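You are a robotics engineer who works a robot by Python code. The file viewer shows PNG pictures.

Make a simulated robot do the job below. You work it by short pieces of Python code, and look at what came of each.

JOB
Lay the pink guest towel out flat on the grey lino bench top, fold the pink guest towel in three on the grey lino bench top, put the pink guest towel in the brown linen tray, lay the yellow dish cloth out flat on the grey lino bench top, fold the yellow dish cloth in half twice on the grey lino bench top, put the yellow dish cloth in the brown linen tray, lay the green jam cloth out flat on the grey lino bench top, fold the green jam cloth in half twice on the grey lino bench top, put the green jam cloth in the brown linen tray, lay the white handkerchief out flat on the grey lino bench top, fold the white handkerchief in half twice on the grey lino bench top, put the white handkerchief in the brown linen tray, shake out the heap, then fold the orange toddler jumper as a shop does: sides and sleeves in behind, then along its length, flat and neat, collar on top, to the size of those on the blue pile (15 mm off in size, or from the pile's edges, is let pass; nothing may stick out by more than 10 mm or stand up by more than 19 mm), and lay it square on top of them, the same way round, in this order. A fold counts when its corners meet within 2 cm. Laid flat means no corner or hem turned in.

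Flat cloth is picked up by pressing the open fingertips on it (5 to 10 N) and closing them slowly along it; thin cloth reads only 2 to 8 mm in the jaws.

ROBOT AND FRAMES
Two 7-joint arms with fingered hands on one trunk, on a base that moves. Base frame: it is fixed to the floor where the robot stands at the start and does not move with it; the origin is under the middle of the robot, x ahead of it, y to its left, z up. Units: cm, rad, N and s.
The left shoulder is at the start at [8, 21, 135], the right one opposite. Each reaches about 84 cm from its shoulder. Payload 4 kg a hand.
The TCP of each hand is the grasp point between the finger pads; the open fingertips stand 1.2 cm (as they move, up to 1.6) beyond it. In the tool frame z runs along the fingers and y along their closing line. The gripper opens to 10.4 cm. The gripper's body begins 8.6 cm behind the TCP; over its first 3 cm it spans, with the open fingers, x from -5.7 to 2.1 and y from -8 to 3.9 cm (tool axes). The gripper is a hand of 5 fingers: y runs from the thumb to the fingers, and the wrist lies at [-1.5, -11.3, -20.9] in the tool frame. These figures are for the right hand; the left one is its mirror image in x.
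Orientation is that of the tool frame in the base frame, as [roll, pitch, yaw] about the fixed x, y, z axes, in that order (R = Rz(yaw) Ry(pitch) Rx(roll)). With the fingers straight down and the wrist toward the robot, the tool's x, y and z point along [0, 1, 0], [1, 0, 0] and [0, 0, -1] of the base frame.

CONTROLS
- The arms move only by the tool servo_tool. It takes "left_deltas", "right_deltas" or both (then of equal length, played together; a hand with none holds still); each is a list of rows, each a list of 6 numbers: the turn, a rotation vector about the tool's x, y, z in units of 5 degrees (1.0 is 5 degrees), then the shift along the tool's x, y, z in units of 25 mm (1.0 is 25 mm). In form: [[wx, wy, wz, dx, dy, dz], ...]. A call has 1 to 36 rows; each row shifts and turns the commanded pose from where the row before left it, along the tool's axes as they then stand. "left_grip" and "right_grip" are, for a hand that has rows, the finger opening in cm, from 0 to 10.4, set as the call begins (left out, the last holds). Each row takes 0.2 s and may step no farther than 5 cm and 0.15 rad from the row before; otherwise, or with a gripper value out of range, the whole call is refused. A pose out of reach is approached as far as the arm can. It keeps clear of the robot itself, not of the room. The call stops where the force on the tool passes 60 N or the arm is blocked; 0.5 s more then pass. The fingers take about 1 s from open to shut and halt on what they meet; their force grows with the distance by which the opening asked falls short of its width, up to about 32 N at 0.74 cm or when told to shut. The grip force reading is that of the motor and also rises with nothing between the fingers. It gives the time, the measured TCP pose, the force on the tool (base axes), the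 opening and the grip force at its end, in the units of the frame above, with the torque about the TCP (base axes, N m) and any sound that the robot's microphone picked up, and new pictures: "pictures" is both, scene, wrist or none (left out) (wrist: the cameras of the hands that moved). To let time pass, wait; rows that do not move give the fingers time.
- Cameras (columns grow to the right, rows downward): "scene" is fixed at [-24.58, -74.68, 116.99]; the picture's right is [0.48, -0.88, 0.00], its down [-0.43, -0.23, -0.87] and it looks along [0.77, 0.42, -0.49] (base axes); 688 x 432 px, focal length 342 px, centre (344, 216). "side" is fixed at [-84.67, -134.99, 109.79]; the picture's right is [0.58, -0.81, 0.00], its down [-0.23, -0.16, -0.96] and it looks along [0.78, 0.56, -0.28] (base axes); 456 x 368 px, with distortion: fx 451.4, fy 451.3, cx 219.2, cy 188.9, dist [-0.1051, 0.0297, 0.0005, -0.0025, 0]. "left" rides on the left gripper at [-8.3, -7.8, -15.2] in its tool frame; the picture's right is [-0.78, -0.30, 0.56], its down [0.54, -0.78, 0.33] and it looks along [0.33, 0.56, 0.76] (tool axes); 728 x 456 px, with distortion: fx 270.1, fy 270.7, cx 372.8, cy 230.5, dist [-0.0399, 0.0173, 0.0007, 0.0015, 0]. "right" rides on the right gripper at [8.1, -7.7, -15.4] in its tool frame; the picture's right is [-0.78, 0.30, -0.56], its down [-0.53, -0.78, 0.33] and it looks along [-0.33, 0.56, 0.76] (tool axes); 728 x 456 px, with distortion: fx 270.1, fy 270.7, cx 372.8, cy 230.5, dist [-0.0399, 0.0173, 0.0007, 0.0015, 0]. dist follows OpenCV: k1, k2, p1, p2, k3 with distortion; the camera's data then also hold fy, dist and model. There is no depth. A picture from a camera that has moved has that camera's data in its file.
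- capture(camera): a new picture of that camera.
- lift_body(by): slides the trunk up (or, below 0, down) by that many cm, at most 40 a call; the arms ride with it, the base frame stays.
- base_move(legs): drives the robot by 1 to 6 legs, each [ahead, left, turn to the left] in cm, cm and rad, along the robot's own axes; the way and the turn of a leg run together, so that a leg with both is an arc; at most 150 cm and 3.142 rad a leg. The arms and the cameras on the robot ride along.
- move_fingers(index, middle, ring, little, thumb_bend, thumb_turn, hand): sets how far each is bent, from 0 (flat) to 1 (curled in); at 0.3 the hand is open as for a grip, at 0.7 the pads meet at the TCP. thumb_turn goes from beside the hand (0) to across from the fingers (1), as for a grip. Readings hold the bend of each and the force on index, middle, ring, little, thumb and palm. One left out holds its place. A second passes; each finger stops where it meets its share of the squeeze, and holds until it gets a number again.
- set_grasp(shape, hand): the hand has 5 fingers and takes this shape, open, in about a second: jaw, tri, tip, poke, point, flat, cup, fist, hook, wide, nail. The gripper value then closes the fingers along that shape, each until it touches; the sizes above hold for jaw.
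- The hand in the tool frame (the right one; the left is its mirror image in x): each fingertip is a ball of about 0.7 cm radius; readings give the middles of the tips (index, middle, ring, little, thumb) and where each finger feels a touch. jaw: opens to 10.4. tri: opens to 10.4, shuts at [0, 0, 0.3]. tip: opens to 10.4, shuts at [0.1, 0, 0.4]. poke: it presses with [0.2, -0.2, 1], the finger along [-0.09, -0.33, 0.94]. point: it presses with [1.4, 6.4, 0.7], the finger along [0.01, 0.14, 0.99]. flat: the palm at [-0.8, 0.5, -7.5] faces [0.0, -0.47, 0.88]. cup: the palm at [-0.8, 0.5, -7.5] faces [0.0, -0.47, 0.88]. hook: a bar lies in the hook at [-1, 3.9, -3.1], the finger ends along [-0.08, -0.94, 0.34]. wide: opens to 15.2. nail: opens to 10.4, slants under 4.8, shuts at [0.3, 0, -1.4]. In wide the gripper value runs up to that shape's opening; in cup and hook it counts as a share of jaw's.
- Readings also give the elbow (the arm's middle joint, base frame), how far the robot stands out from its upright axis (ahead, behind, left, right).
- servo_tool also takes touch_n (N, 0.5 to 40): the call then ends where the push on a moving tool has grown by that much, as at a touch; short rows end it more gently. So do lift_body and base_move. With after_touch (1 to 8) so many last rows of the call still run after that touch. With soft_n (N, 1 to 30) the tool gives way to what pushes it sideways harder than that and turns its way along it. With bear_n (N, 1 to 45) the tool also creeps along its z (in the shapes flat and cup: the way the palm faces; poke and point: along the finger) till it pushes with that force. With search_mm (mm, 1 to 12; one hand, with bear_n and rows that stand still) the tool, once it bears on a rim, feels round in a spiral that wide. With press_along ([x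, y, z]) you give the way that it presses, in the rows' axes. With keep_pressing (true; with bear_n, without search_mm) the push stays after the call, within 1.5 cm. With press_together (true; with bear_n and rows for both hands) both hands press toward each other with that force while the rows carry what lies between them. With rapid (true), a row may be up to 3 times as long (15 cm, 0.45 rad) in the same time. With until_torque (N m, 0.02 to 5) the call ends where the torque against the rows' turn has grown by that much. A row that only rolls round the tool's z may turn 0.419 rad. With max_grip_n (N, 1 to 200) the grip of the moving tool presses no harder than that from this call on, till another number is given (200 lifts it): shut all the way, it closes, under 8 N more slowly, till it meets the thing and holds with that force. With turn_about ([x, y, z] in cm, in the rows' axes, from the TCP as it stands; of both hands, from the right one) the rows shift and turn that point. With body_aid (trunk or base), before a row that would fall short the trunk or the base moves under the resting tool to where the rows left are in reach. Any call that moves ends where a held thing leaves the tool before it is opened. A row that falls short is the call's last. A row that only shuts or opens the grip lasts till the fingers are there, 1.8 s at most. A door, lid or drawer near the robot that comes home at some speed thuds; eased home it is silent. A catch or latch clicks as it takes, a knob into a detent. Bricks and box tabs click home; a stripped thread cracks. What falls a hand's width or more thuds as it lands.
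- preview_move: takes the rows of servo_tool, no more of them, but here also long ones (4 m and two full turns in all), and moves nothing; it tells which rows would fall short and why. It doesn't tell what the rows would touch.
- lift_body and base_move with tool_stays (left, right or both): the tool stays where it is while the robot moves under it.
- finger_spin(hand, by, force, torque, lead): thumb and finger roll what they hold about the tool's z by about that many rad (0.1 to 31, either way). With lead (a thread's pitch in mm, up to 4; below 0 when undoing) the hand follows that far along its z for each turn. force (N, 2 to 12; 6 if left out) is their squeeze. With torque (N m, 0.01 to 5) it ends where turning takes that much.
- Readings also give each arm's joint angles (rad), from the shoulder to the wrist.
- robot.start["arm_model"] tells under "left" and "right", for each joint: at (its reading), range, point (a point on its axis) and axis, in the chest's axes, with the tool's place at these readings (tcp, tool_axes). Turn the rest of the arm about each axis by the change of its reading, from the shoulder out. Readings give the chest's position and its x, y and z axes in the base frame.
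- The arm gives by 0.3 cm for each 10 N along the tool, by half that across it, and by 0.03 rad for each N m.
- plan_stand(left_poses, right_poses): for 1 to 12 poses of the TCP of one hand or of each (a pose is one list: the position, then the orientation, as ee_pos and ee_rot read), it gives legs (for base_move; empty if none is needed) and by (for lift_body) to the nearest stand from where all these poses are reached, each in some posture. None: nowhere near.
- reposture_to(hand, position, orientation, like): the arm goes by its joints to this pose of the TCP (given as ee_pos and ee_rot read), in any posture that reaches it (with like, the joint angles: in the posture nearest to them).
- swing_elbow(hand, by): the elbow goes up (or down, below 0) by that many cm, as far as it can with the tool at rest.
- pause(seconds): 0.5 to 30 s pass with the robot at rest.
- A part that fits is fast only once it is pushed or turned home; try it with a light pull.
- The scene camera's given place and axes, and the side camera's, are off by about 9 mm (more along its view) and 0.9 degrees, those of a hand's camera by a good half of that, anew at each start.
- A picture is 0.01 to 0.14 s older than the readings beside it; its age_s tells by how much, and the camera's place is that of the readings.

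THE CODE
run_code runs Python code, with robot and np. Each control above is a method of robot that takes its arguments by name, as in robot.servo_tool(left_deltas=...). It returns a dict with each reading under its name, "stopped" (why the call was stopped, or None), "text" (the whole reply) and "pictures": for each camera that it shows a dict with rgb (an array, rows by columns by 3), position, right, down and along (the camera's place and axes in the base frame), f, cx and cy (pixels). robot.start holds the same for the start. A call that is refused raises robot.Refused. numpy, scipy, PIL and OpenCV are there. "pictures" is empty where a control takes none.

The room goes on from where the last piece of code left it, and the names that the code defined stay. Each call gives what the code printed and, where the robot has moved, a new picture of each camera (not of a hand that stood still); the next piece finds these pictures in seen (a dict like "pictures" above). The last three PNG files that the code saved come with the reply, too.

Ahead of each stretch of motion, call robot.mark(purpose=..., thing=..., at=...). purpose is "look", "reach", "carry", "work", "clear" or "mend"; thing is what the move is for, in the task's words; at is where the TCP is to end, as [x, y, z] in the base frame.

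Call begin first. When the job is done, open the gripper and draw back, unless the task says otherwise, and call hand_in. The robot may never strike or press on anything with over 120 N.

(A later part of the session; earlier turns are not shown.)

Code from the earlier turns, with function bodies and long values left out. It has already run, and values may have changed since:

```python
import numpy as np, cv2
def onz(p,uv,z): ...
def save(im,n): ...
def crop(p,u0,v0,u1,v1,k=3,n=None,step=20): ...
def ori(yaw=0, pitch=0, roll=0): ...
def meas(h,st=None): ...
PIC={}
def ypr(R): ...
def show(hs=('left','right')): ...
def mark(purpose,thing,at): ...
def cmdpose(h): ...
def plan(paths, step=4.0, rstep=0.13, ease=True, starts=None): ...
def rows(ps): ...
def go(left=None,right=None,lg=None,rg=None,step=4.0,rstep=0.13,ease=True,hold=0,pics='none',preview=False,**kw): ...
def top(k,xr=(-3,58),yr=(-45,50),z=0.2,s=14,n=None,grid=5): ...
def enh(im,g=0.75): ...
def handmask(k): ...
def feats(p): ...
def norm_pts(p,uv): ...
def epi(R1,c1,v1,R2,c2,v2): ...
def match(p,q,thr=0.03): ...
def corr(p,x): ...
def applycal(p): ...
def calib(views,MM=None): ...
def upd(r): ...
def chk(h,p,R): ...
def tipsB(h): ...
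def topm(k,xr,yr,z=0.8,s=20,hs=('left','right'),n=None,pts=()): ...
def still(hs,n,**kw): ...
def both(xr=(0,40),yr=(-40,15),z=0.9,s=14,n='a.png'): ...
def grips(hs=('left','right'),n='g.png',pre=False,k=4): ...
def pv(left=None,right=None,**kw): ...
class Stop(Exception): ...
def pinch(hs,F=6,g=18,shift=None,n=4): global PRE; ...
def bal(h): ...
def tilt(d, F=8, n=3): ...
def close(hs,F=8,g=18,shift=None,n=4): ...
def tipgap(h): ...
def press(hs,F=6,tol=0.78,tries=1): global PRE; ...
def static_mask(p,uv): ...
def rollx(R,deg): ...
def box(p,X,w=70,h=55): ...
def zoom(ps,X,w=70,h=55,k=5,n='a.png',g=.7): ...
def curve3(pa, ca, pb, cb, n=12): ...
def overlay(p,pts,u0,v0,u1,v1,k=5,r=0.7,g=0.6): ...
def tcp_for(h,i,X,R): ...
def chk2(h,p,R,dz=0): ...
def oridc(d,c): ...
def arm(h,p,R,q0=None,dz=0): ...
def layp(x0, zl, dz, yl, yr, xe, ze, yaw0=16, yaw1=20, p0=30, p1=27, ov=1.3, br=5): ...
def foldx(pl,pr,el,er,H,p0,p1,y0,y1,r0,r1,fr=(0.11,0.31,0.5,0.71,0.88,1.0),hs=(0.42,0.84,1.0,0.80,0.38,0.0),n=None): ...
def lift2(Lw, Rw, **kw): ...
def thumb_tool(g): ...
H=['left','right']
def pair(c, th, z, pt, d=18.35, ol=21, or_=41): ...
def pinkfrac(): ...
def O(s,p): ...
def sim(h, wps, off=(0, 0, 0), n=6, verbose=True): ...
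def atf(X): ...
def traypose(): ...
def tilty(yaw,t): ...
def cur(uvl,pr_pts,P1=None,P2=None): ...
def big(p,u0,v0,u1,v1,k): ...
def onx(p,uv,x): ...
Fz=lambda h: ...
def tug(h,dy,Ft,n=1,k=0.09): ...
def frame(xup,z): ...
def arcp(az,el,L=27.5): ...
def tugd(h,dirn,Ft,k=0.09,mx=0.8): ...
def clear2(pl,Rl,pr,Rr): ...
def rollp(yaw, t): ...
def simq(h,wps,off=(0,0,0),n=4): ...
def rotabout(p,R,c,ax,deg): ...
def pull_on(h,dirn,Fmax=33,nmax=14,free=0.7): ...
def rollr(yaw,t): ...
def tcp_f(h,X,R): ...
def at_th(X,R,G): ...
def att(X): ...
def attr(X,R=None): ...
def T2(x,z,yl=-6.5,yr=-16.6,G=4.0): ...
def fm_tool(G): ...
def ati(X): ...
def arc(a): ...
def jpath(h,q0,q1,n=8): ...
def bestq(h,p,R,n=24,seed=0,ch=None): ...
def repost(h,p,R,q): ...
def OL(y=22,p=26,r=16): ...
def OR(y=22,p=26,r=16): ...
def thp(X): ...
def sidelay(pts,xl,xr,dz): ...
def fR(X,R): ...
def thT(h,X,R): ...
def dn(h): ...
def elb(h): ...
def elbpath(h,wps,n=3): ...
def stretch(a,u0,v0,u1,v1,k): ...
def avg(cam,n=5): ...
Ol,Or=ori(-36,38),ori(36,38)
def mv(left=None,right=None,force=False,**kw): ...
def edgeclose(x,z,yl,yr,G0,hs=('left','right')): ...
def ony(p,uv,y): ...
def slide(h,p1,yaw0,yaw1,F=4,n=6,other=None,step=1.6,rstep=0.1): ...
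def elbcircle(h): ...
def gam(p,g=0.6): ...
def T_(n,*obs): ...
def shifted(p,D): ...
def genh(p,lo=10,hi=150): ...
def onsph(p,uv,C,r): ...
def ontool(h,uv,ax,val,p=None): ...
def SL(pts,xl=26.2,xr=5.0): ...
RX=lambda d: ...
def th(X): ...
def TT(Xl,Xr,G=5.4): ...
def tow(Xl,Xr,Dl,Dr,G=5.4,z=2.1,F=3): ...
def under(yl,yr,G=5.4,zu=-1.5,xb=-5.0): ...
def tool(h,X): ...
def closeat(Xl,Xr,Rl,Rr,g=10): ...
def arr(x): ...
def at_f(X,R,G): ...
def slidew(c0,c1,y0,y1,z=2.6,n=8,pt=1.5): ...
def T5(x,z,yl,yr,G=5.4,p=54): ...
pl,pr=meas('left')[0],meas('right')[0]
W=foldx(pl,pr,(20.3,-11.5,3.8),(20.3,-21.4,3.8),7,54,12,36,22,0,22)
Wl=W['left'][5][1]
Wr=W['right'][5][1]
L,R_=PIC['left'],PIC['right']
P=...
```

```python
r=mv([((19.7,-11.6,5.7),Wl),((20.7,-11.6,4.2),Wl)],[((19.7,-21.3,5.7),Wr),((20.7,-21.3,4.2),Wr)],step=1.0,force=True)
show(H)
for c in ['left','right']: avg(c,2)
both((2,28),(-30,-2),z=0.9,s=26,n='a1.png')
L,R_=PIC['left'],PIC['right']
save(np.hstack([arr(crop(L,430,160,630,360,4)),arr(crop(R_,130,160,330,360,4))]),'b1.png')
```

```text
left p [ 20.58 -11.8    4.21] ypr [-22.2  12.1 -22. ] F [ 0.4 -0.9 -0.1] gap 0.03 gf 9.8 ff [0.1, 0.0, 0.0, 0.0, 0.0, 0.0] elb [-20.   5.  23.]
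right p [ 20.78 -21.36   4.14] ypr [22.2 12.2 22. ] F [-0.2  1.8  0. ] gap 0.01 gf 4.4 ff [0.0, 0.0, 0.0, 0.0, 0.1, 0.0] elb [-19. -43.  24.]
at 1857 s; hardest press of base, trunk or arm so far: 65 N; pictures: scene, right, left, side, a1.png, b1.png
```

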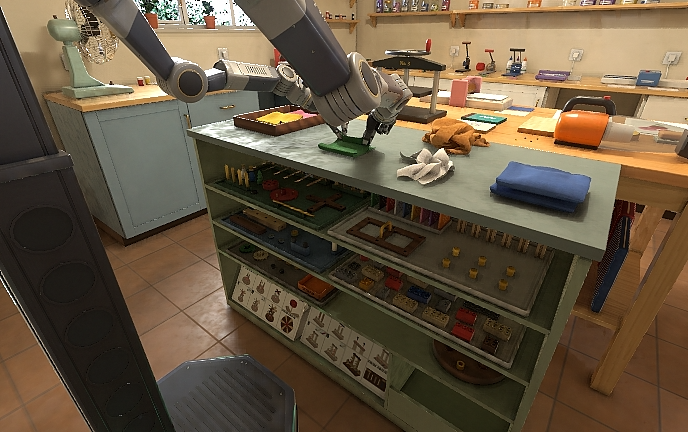

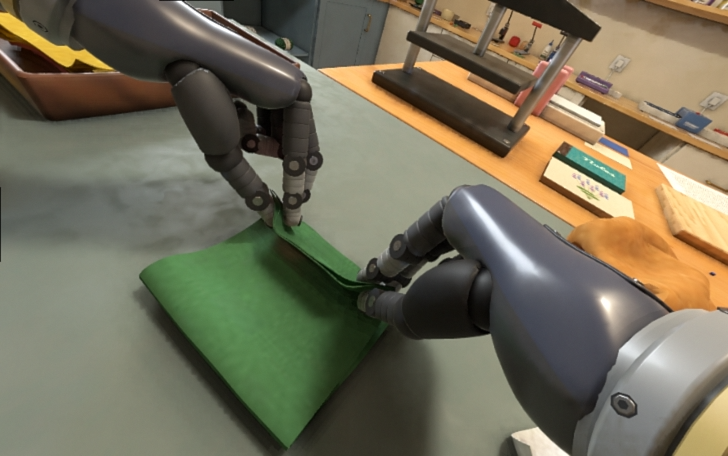

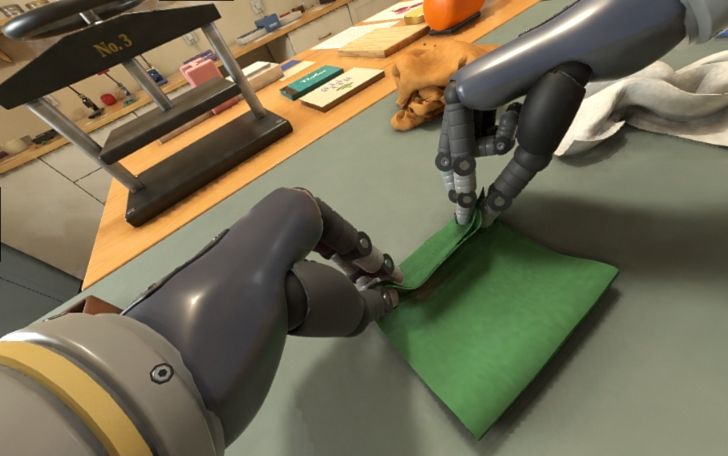

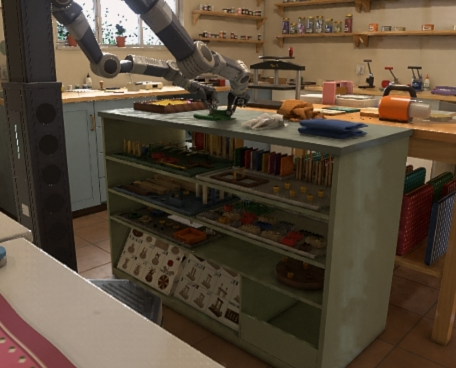

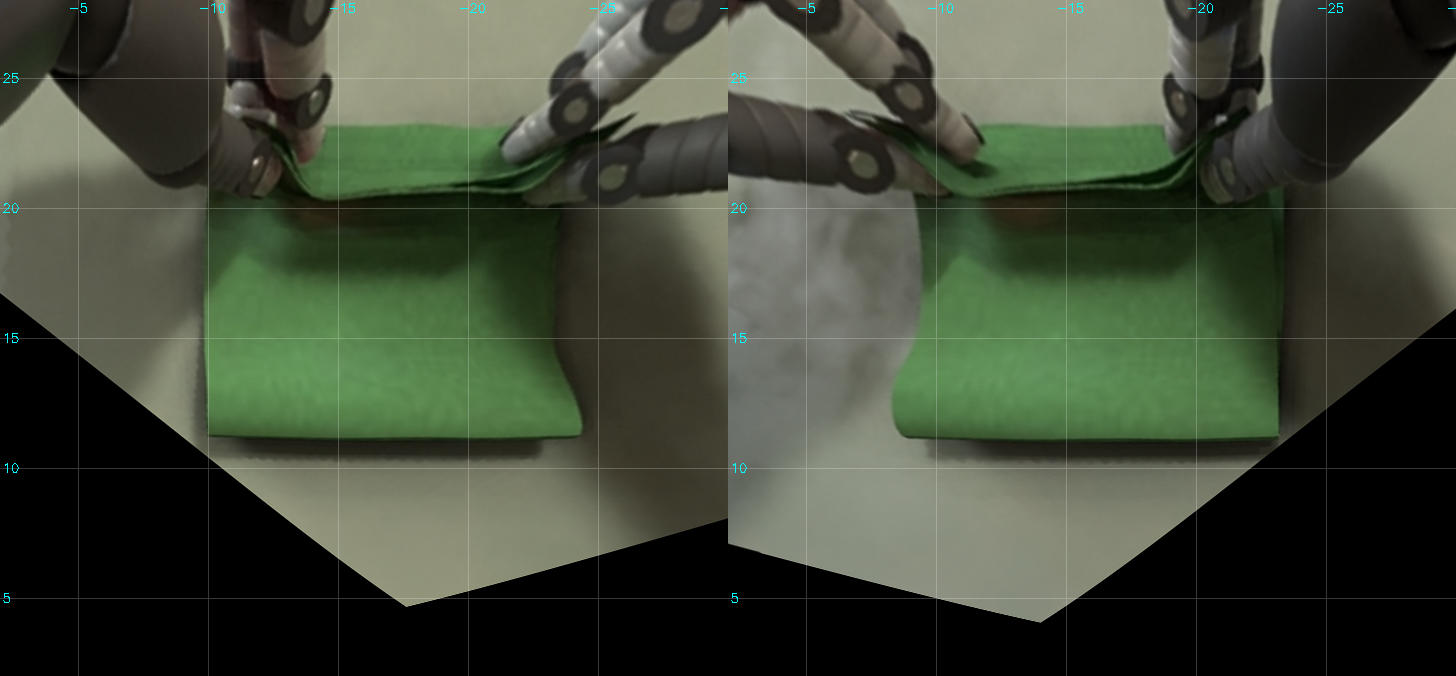

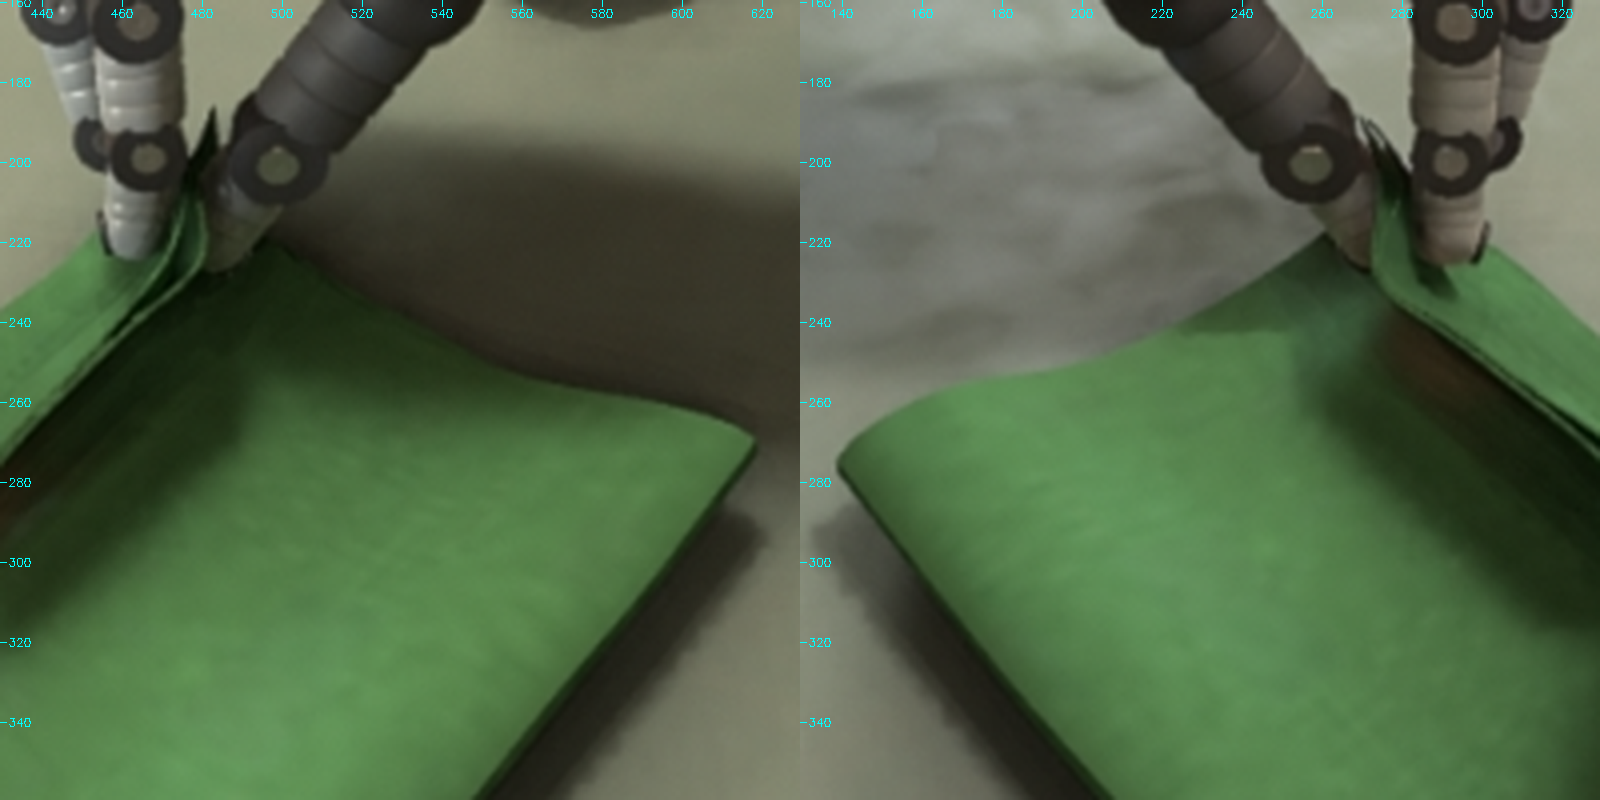

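```python
Xl=tipsB('left')[4]; Xr=tipsB('right')[4]; print(Xl,Xr)
Xl[2]=3.35; Xr[2]=3.35; Xl[0]+=0.15; Xr[0]+=0.1
G=4.2
mark('clear','green jam cloth',(25,-16.5,7))
r=lift2([(at_th(Xl,Wl,G),Wl)],[(at_th(Xr,Wr,G),Wr)],lg=G,rg=G,step=0.7,ease=False,hold=1,force=True)
for c in ['left','right']: avg(c,2)
both((6,30),(-30,-2),z=1.2,s=26,n='a1.png'); show(H)
```

```text
[ 19.85714696 -11.55459059   3.64537582] [ 19.90474892 -21.47907112   3.67238531]
left p [ 22.69 -12.34   4.23] ypr [-21.6  12.  -21.8] F [ 0.3 -0.1  0.2] gap 4.15 gf 0.1 ff [0.0, 0.2, 0.0, 0.1, 0.0, 0.1] elb [-17.   4.  25.]
right p [ 22.52 -20.7    4.28] ypr [22.1 12.3 22. ] F [-0.6  0.3  0.3] gap 4.2 gf 0.0 ff [0.0, 0.0, 0.0, 0.0, 0.0, 0.0] elb [-17. -41.  26.]
at 1859 s; hardest press of base, trunk or arm so far: 65 N; pictures: scene, right, left, side, a1.png
```

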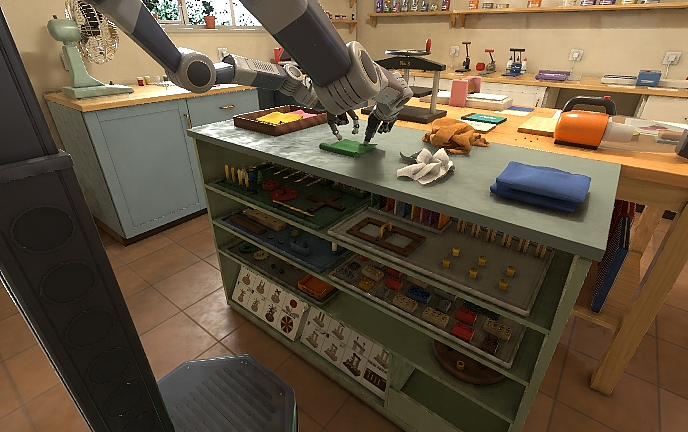

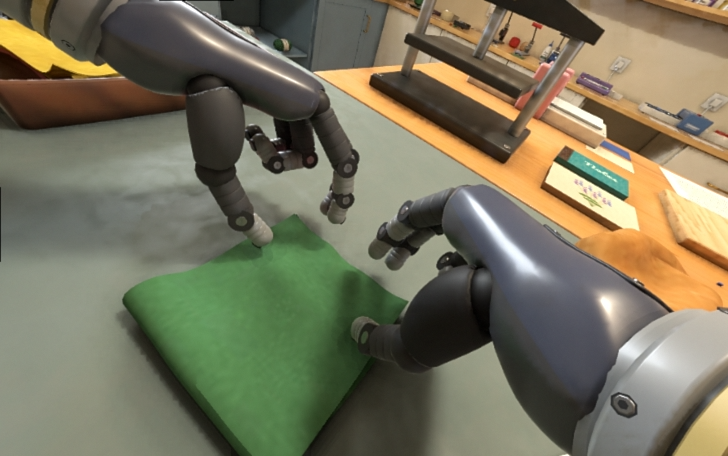

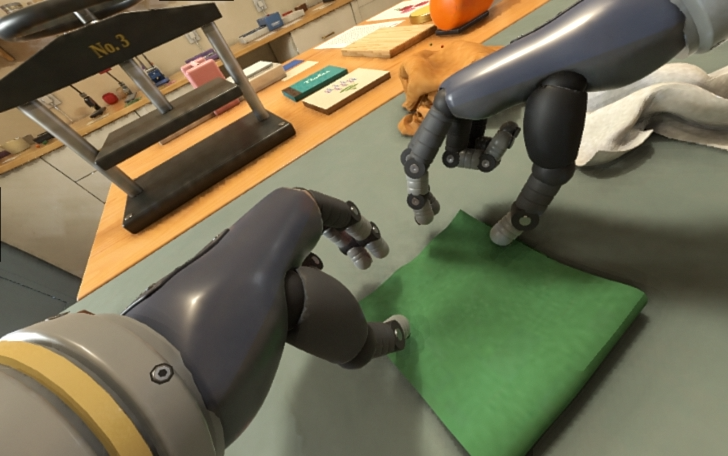

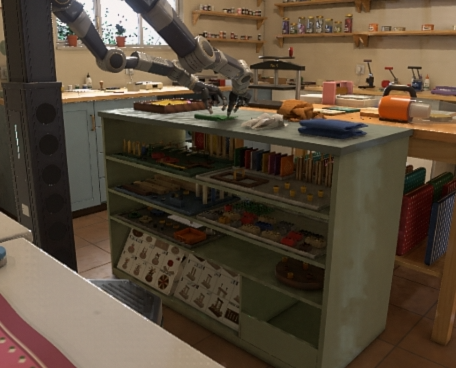

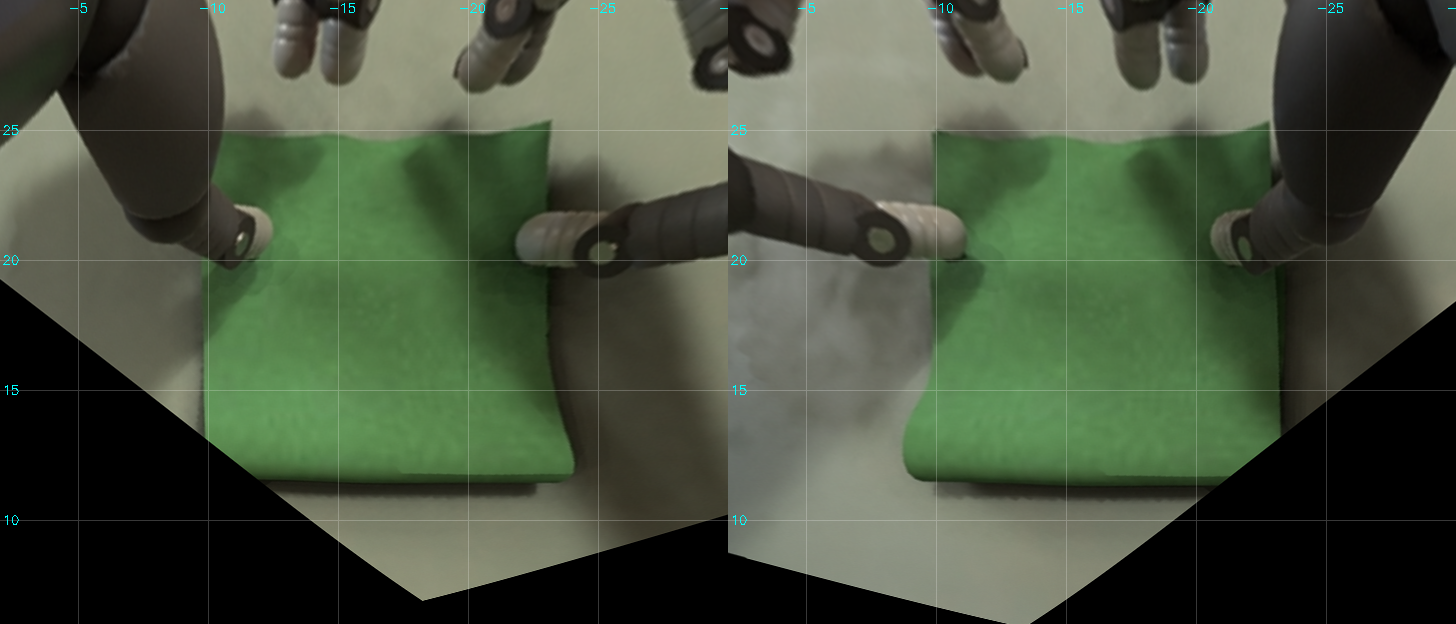

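```python
mark('work','green jam cloth',(14.5,-16.5,4))
P=lambda X,R:(at_th(X,R,G),R)
r=mv([P((17.5,-11.6,3.6),Wl),P((15.5,-11.7,3.2),Wl),P((12.3,-11.7,3.15),Wl)],[P((17.5,-21.4,3.6),Wr),P((15.5,-21.3,3.2),Wr),P((12.3,-21.3,3.15),Wr)],step=0.8,force=True)
for c in ['left','right']: avg(c,2)
both((6,30),(-30,-2),z=1.2,s=26,n='a1.png'); show(H)
```

```text
left p [ 14.95 -12.58   4.17] ypr [-22.1  12.1 -21.9] F [ 0.  -0.2 -0.1] gap 4.15 gf 0.0 ff [0.0, 0.0, 0.0, 0.0, 0.0, 0.1] elb [-25.   5.  19.]
right p [ 14.85 -20.33   4.  ] ypr [22.2 11.6 21.9] F [-0.1 -0.1 -0.7] gap 4.2 gf 0.3 ff [0.0, 0.0, 0.1, 0.0, 0.0, 0.0] elb [-24. -45.  21.]
at 1862 s; hardest press of base, trunk or arm so far: 65 N; pictures: scene, right, left, side, a1.png
```

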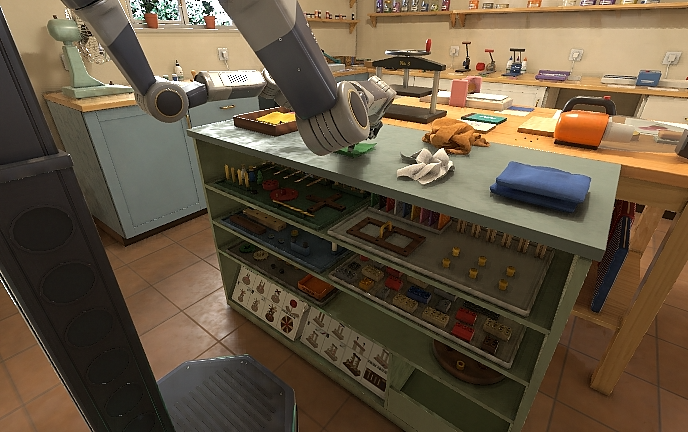

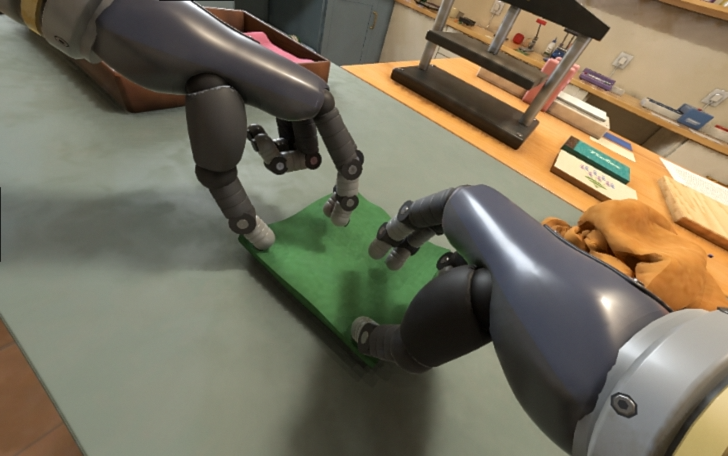

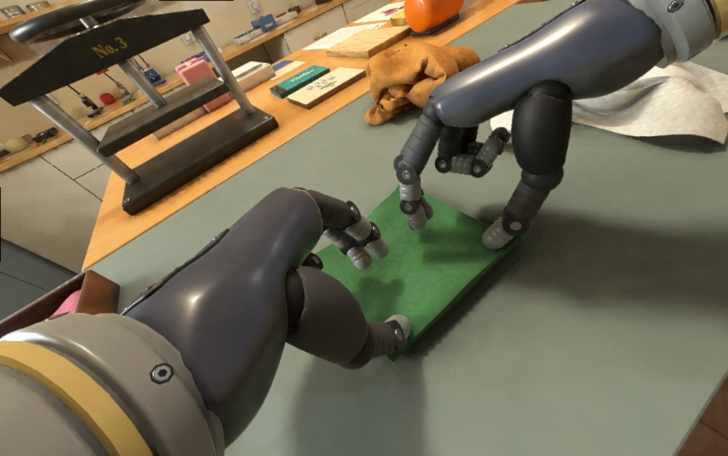

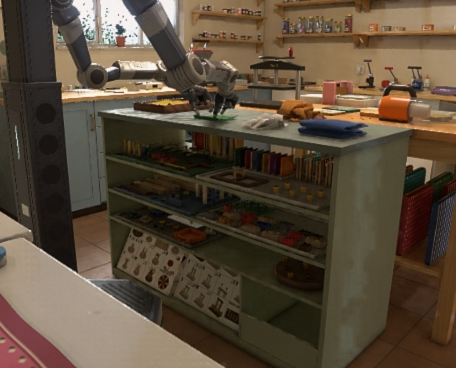

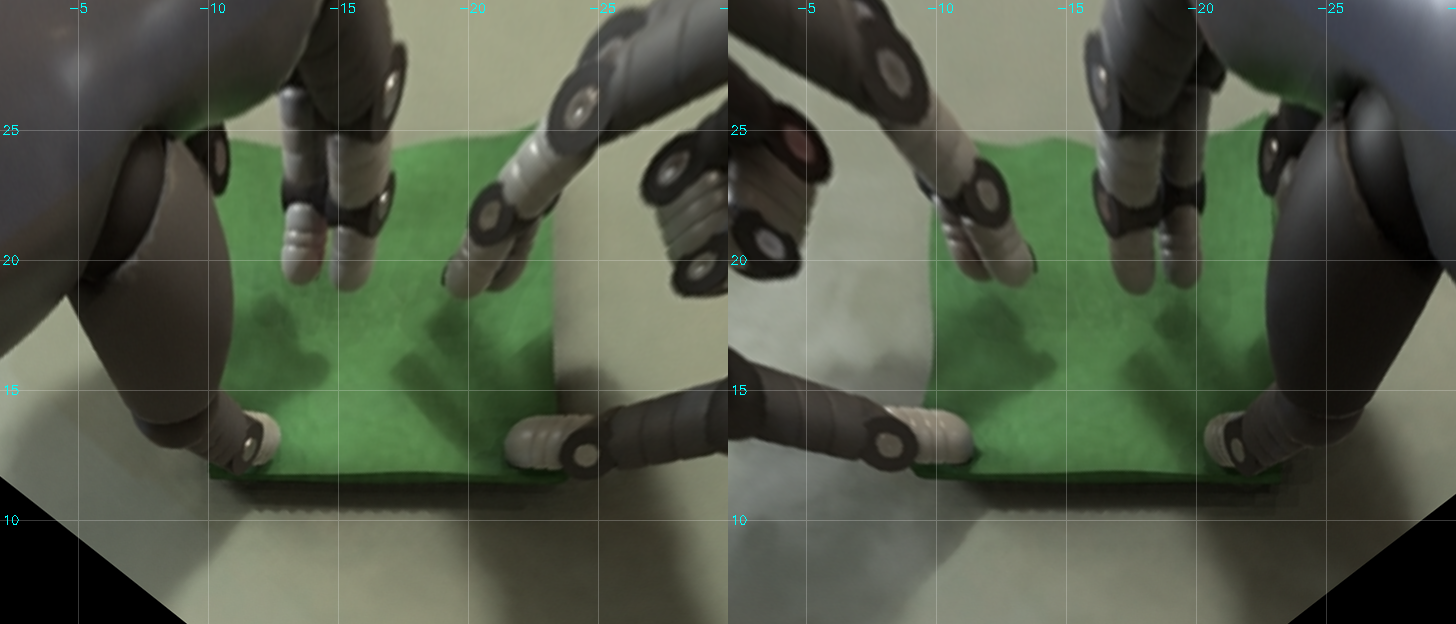

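```python
r=mv([P((11.6,-11.7,2.8),Wl),P((10.9,-11.7,2.55),Wl)],[P((11.6,-21.3,2.85),Wr),P((10.9,-21.3,2.6),Wr)],step=0.4,force=True)
for c in ['left','right']: avg(c,2)
both((6,30),(-30,-2),z=1.2,s=26,n='a1.png'); show(H); print(tipsB('left')[4],tipsB('right')[4])
```

```text
left p [ 13.48 -12.56   3.45] ypr [-22.1  12.1 -21.9] F [ 0.  -0.1  0.6] gap 4.15 gf 0.1 ff [0.1, 0.0, 0.0, 0.1, 0.0, 0.1] elb [-27.   5.  19.]
right p [ 13.38 -20.24   3.59] ypr [21.7 12.1 21.9] F [ 0.7  0.1 -0.8] gap 4.2 gf 0.1 ff [0.0, 0.0, 0.0, 0.0, 0.1, 0.0] elb [-26. -44.  20.]
[ 10.87532872 -11.56618523   2.56918652] [ 10.72186578 -21.2140377    2.67255149]
at 1863 s; hardest press of base, trunk or arm so far: 65 N; pictures: scene, right, left, side, a1.png
```

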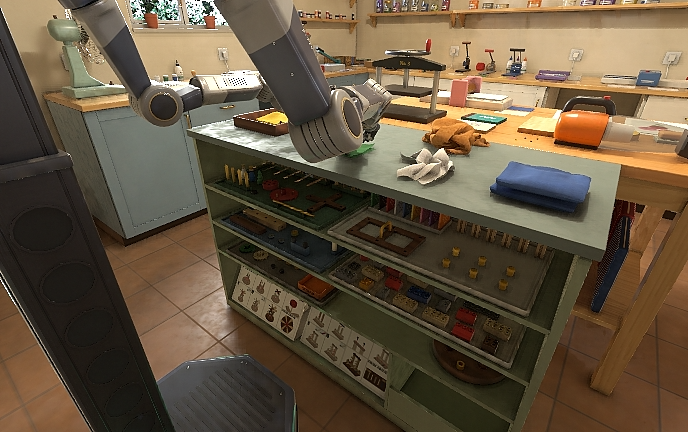

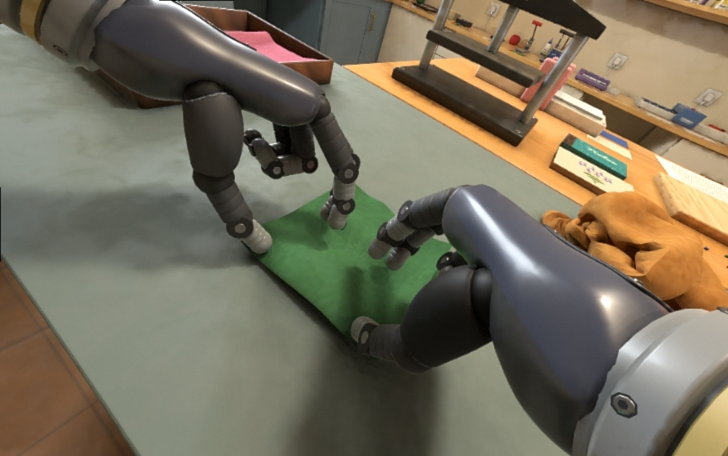

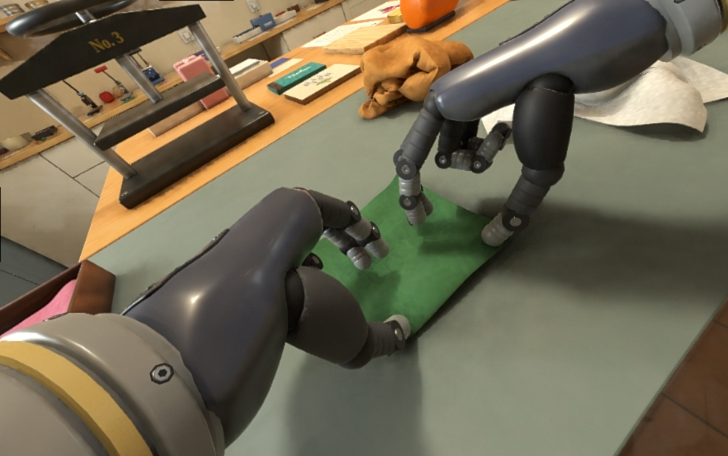

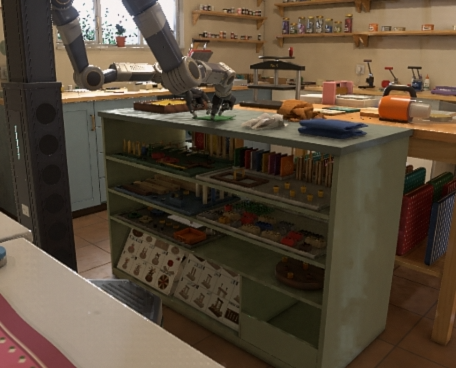

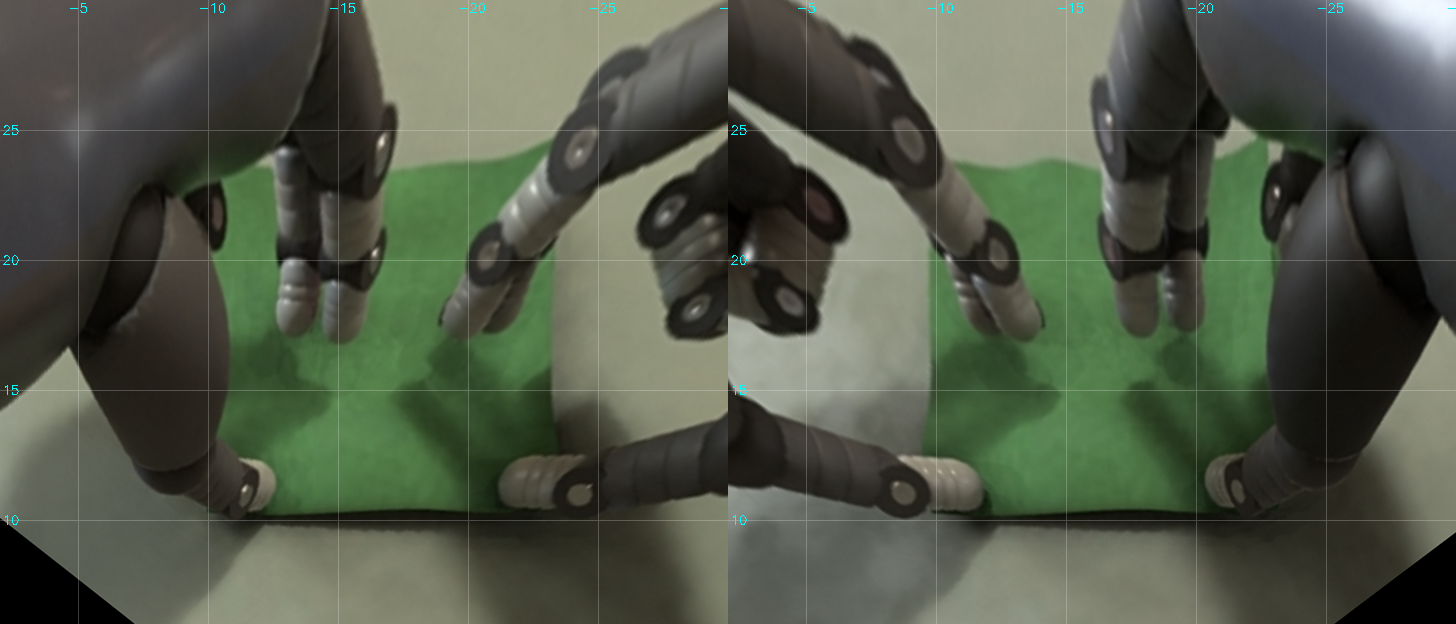

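```python
r=still(H,3,bear_n=3,press_along=dn('left'))
mark('clear','green jam cloth',(14,-16.5,11))
pl,pr=cmdpose('left')[0],cmdpose('right')[0]
r=mv([(pl+[0,0,3],Wl),((15,-6,10),ori(-40,14,-8))],[(pr+[0,0,3],Wr),((15,-28,10),ori(40,20,8))],step=2.5,force=True)
upd(robot.pause(seconds=1))
for c in ['left','right']: avg(c,3)
both((6,30),(-30,-2),z=1.2,s=26,n='a1.png')
```

```text
at 1867 s; hardest press of base, trunk or arm so far: 65 N; pictures: scene, right, left, side, a1.png
```

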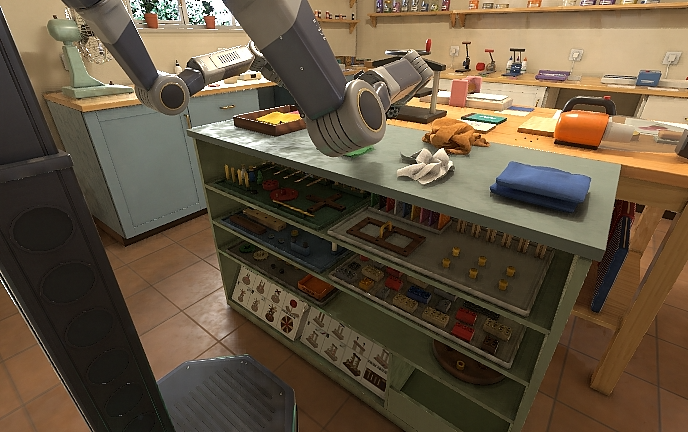

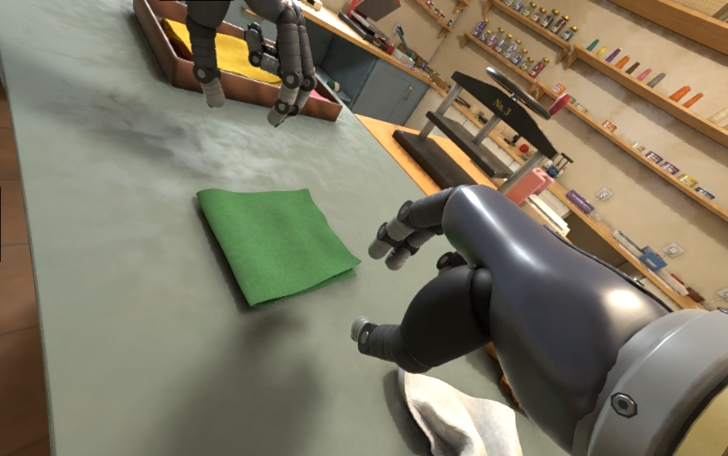

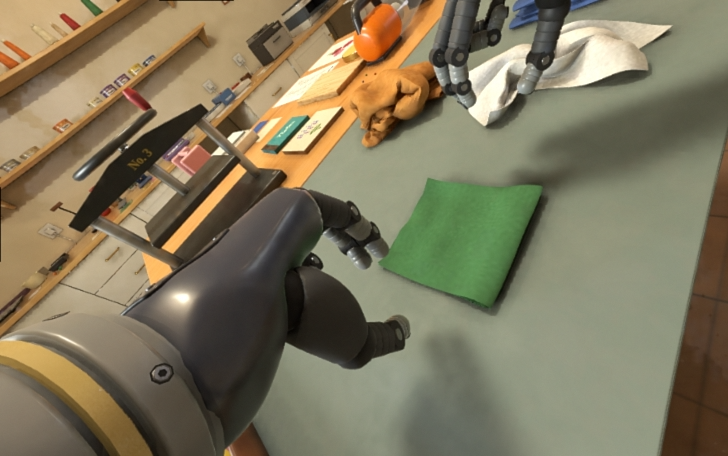

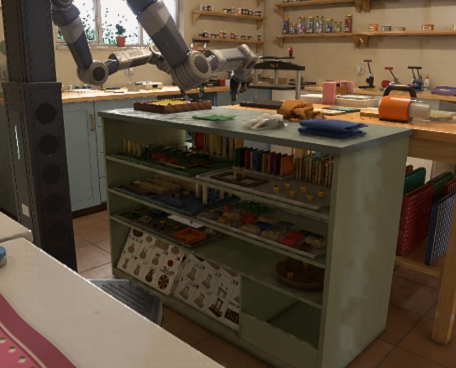

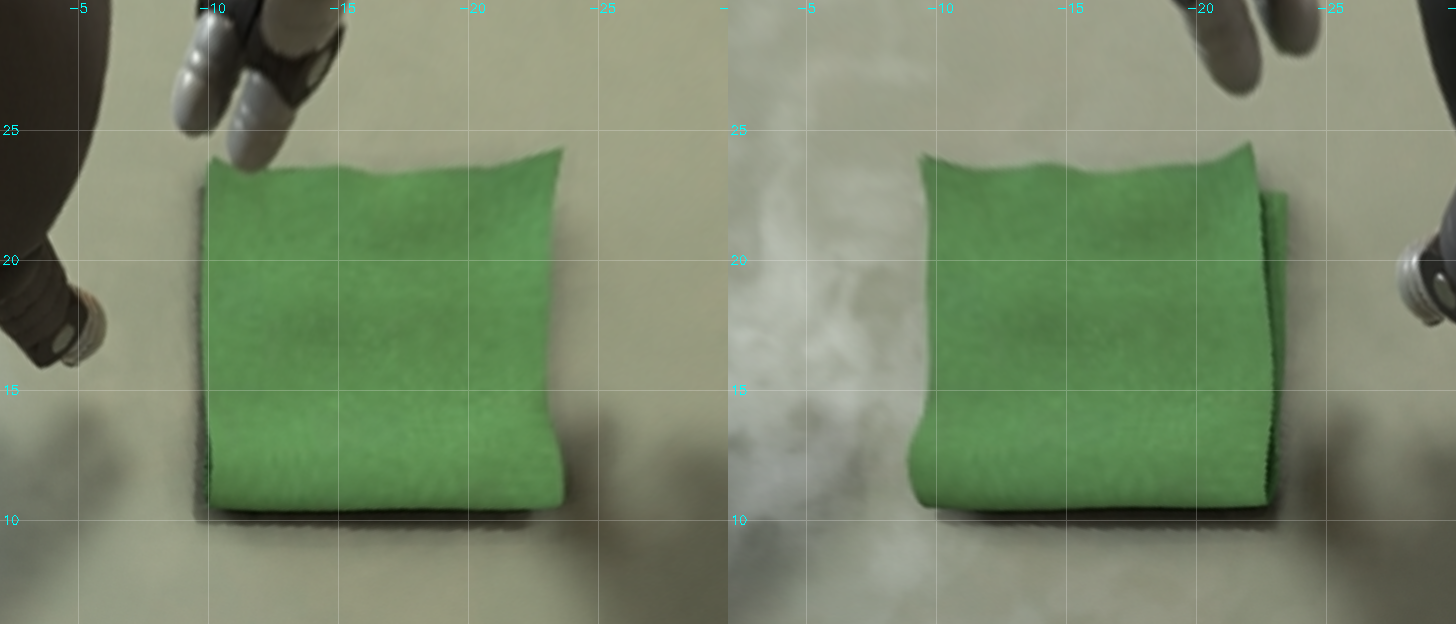

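```python
L,R_=PIC['left'],PIC['right']
save(np.hstack([arr(crop(L,370,160,460,290,7)),arr(crop(R_,285,170,375,300,7))]),'a1.png')
T_('topR',(L,(428.5,178.5)),(R_,(361,261))); T_('topL',(L,(381,264)),(R_,(307,189)))
print(onz(R_,(357,274.5),0.85).round(1))
```

```text
topR [ 23.2 -22.5   2.3] [0.1, 0.1]
topL [ 23.2 -10.    1.6] [0.17, 0.17]
[ 23.  -23.3   0.9]
at 1867 s; hardest press of base, trunk or arm so far: 65 N; pictures: a1.png
```

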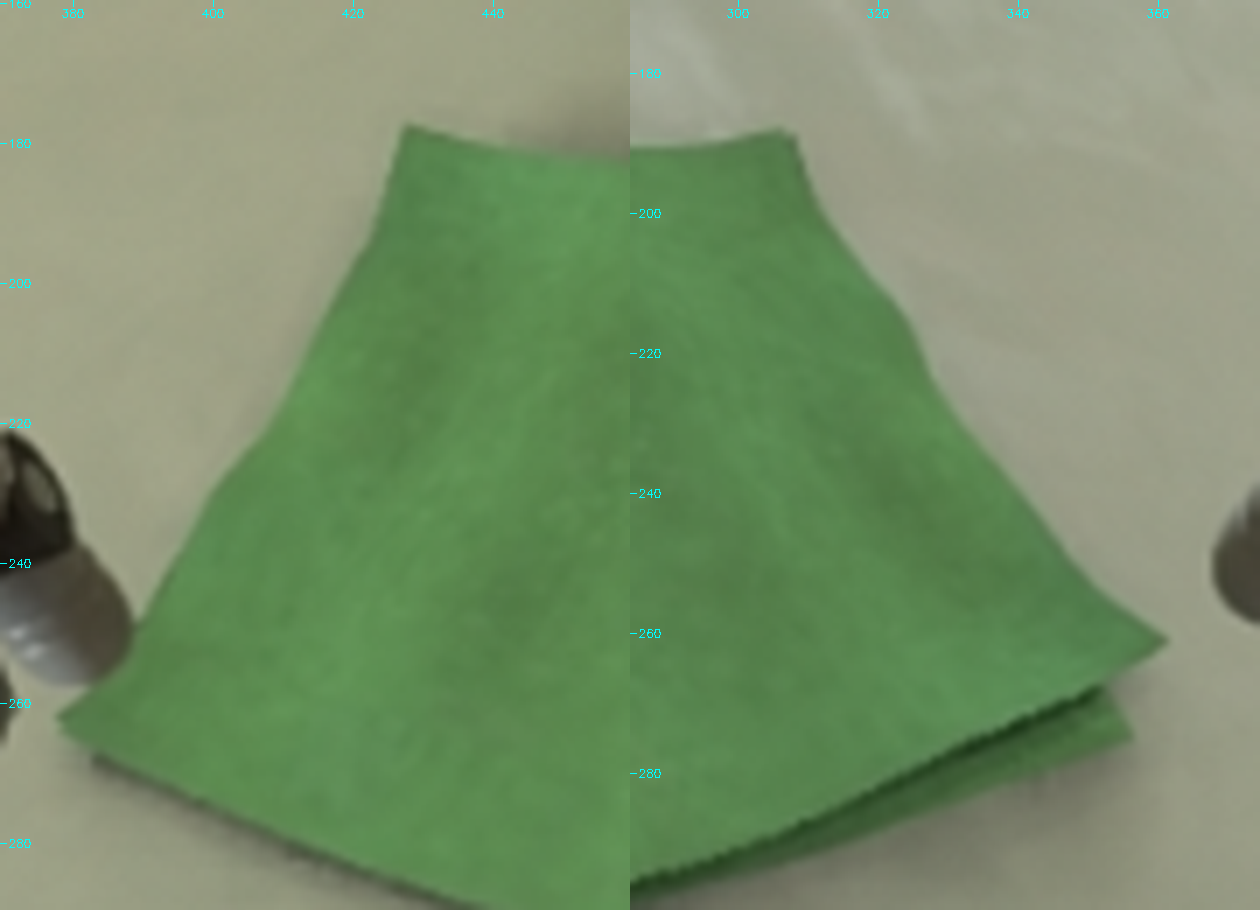

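```python
c0=np.array([17.4,-17.5]); c1=np.array([5.2,-15.7])
SW=slidew(c0,c1,0,90,2.5,pt=1.2)
print(pv(None,[(np.array([*c0,7.]),ori(0,1.2))]+SW)); print(elbpath('right',[(np.array([*c0,7.]),ori(0,1.2))]+SW).round(0)[::4])
mark('reach','green jam cloth',(*c0,2.6))
r=mv(left=[((12,2,12),ori(-40,30)),((8,5,12),Ol)],right=[(np.array([*c0,7.]),ori(4,2)),(np.array([*c0,2.9]),ori(0,1.2))],lg=6,rg=5.4,step=2.5,rstep=0.14)
press(['right'],F=6,tol=0.6,tries=2); print(tipsB('right').round(2), ypr(cmdpose('right')[1]))
```

```text
True
[[ 22. -29. -25.]
 [ 28. -20. -23.]
 [ 27. -22. -23.]
 [ 26. -23. -24.]
 [ 26. -25. -24.]
 [ 26. -25. -24.]
 [ 26. -26. -24.]
 [ 27. -26. -23.]]
bal {'right': (8.4, -0.81, -0.33)}
bal {'right': (5.5, -0.55, 0.16)}
right pressed [ 17.47 -17.41   2.36] [0.2, 0.8, 0.3]
[[ 20.85 -16.54   2.02]
 [ 20.89 -18.27   1.99]
 [ 16.74 -19.91   7.99]
 [ 16.59 -21.01   8.52]
 [ 13.99 -17.4    2.01]] [0.21404019 0.77879195 0.28650536]
at 1871 s; hardest press of base, trunk or arm so far: 65 N; pictures: scene, right, left, side
```

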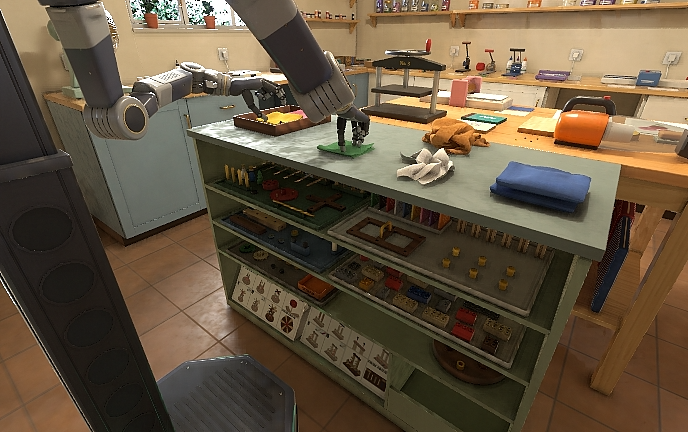

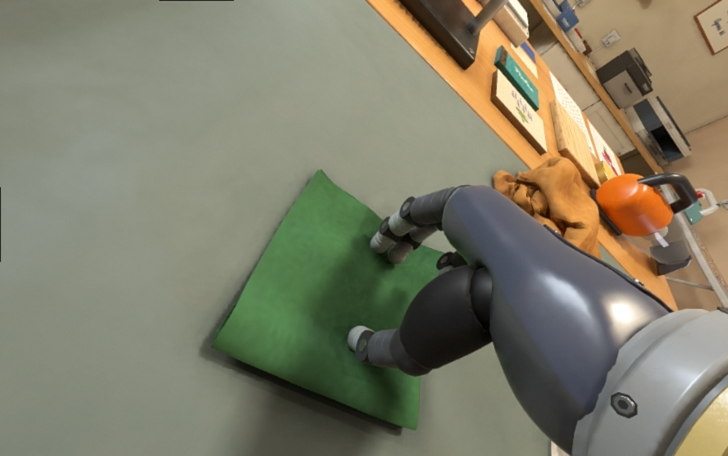

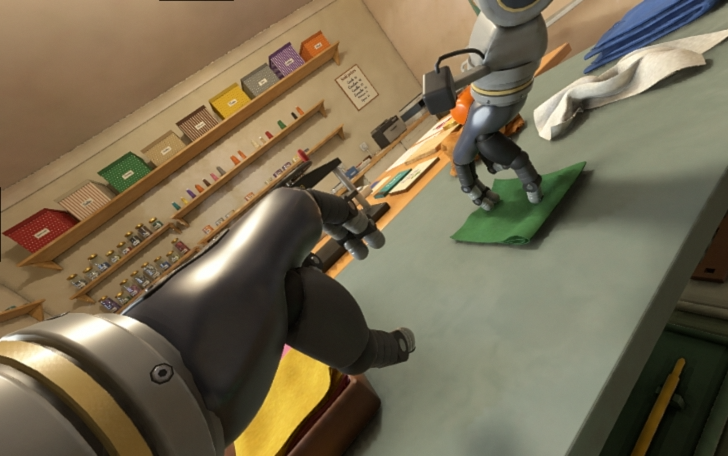

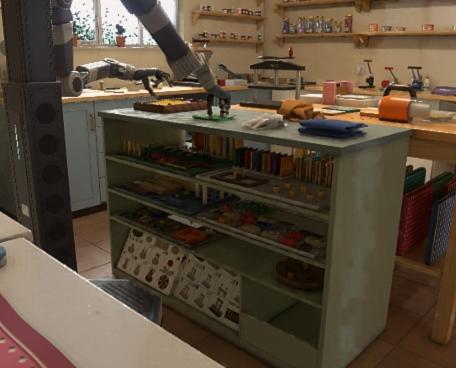

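```python
mark('work','green jam cloth',(*c1,2.4))
z=cmdpose('right')[0][2]
SW=[(np.array([*(c0+(c1-c0)*(k/8)**1.6),z]),ori(90*min(1,k/7),0.7)) for k in range(1,9)]
r=mv(right=SW,step=1.5,rstep=0.1,bear_n=4.5)
show(['right']); print(bal('right'))
for c in ['left','right']: avg(c,2)
both((-8,20),(-30,-2),z=1.2,s=26,n='a1.png')
```

```text
right p [  5.17 -15.58   2.27] ypr [89.7  0.5 -0.3] F [ 1.1 -0.2  5.2] gap 5.46 gf 0.0 ff [0.0, 0.0, 0.0, 0.0, 0.0, 0.0] elb [-20. -42.  24.]
(5.2, -0.25, -0.08)
at 1876 s; hardest press of base, trunk or arm so far: 65 N; pictures: scene, right, side, a1.png
```

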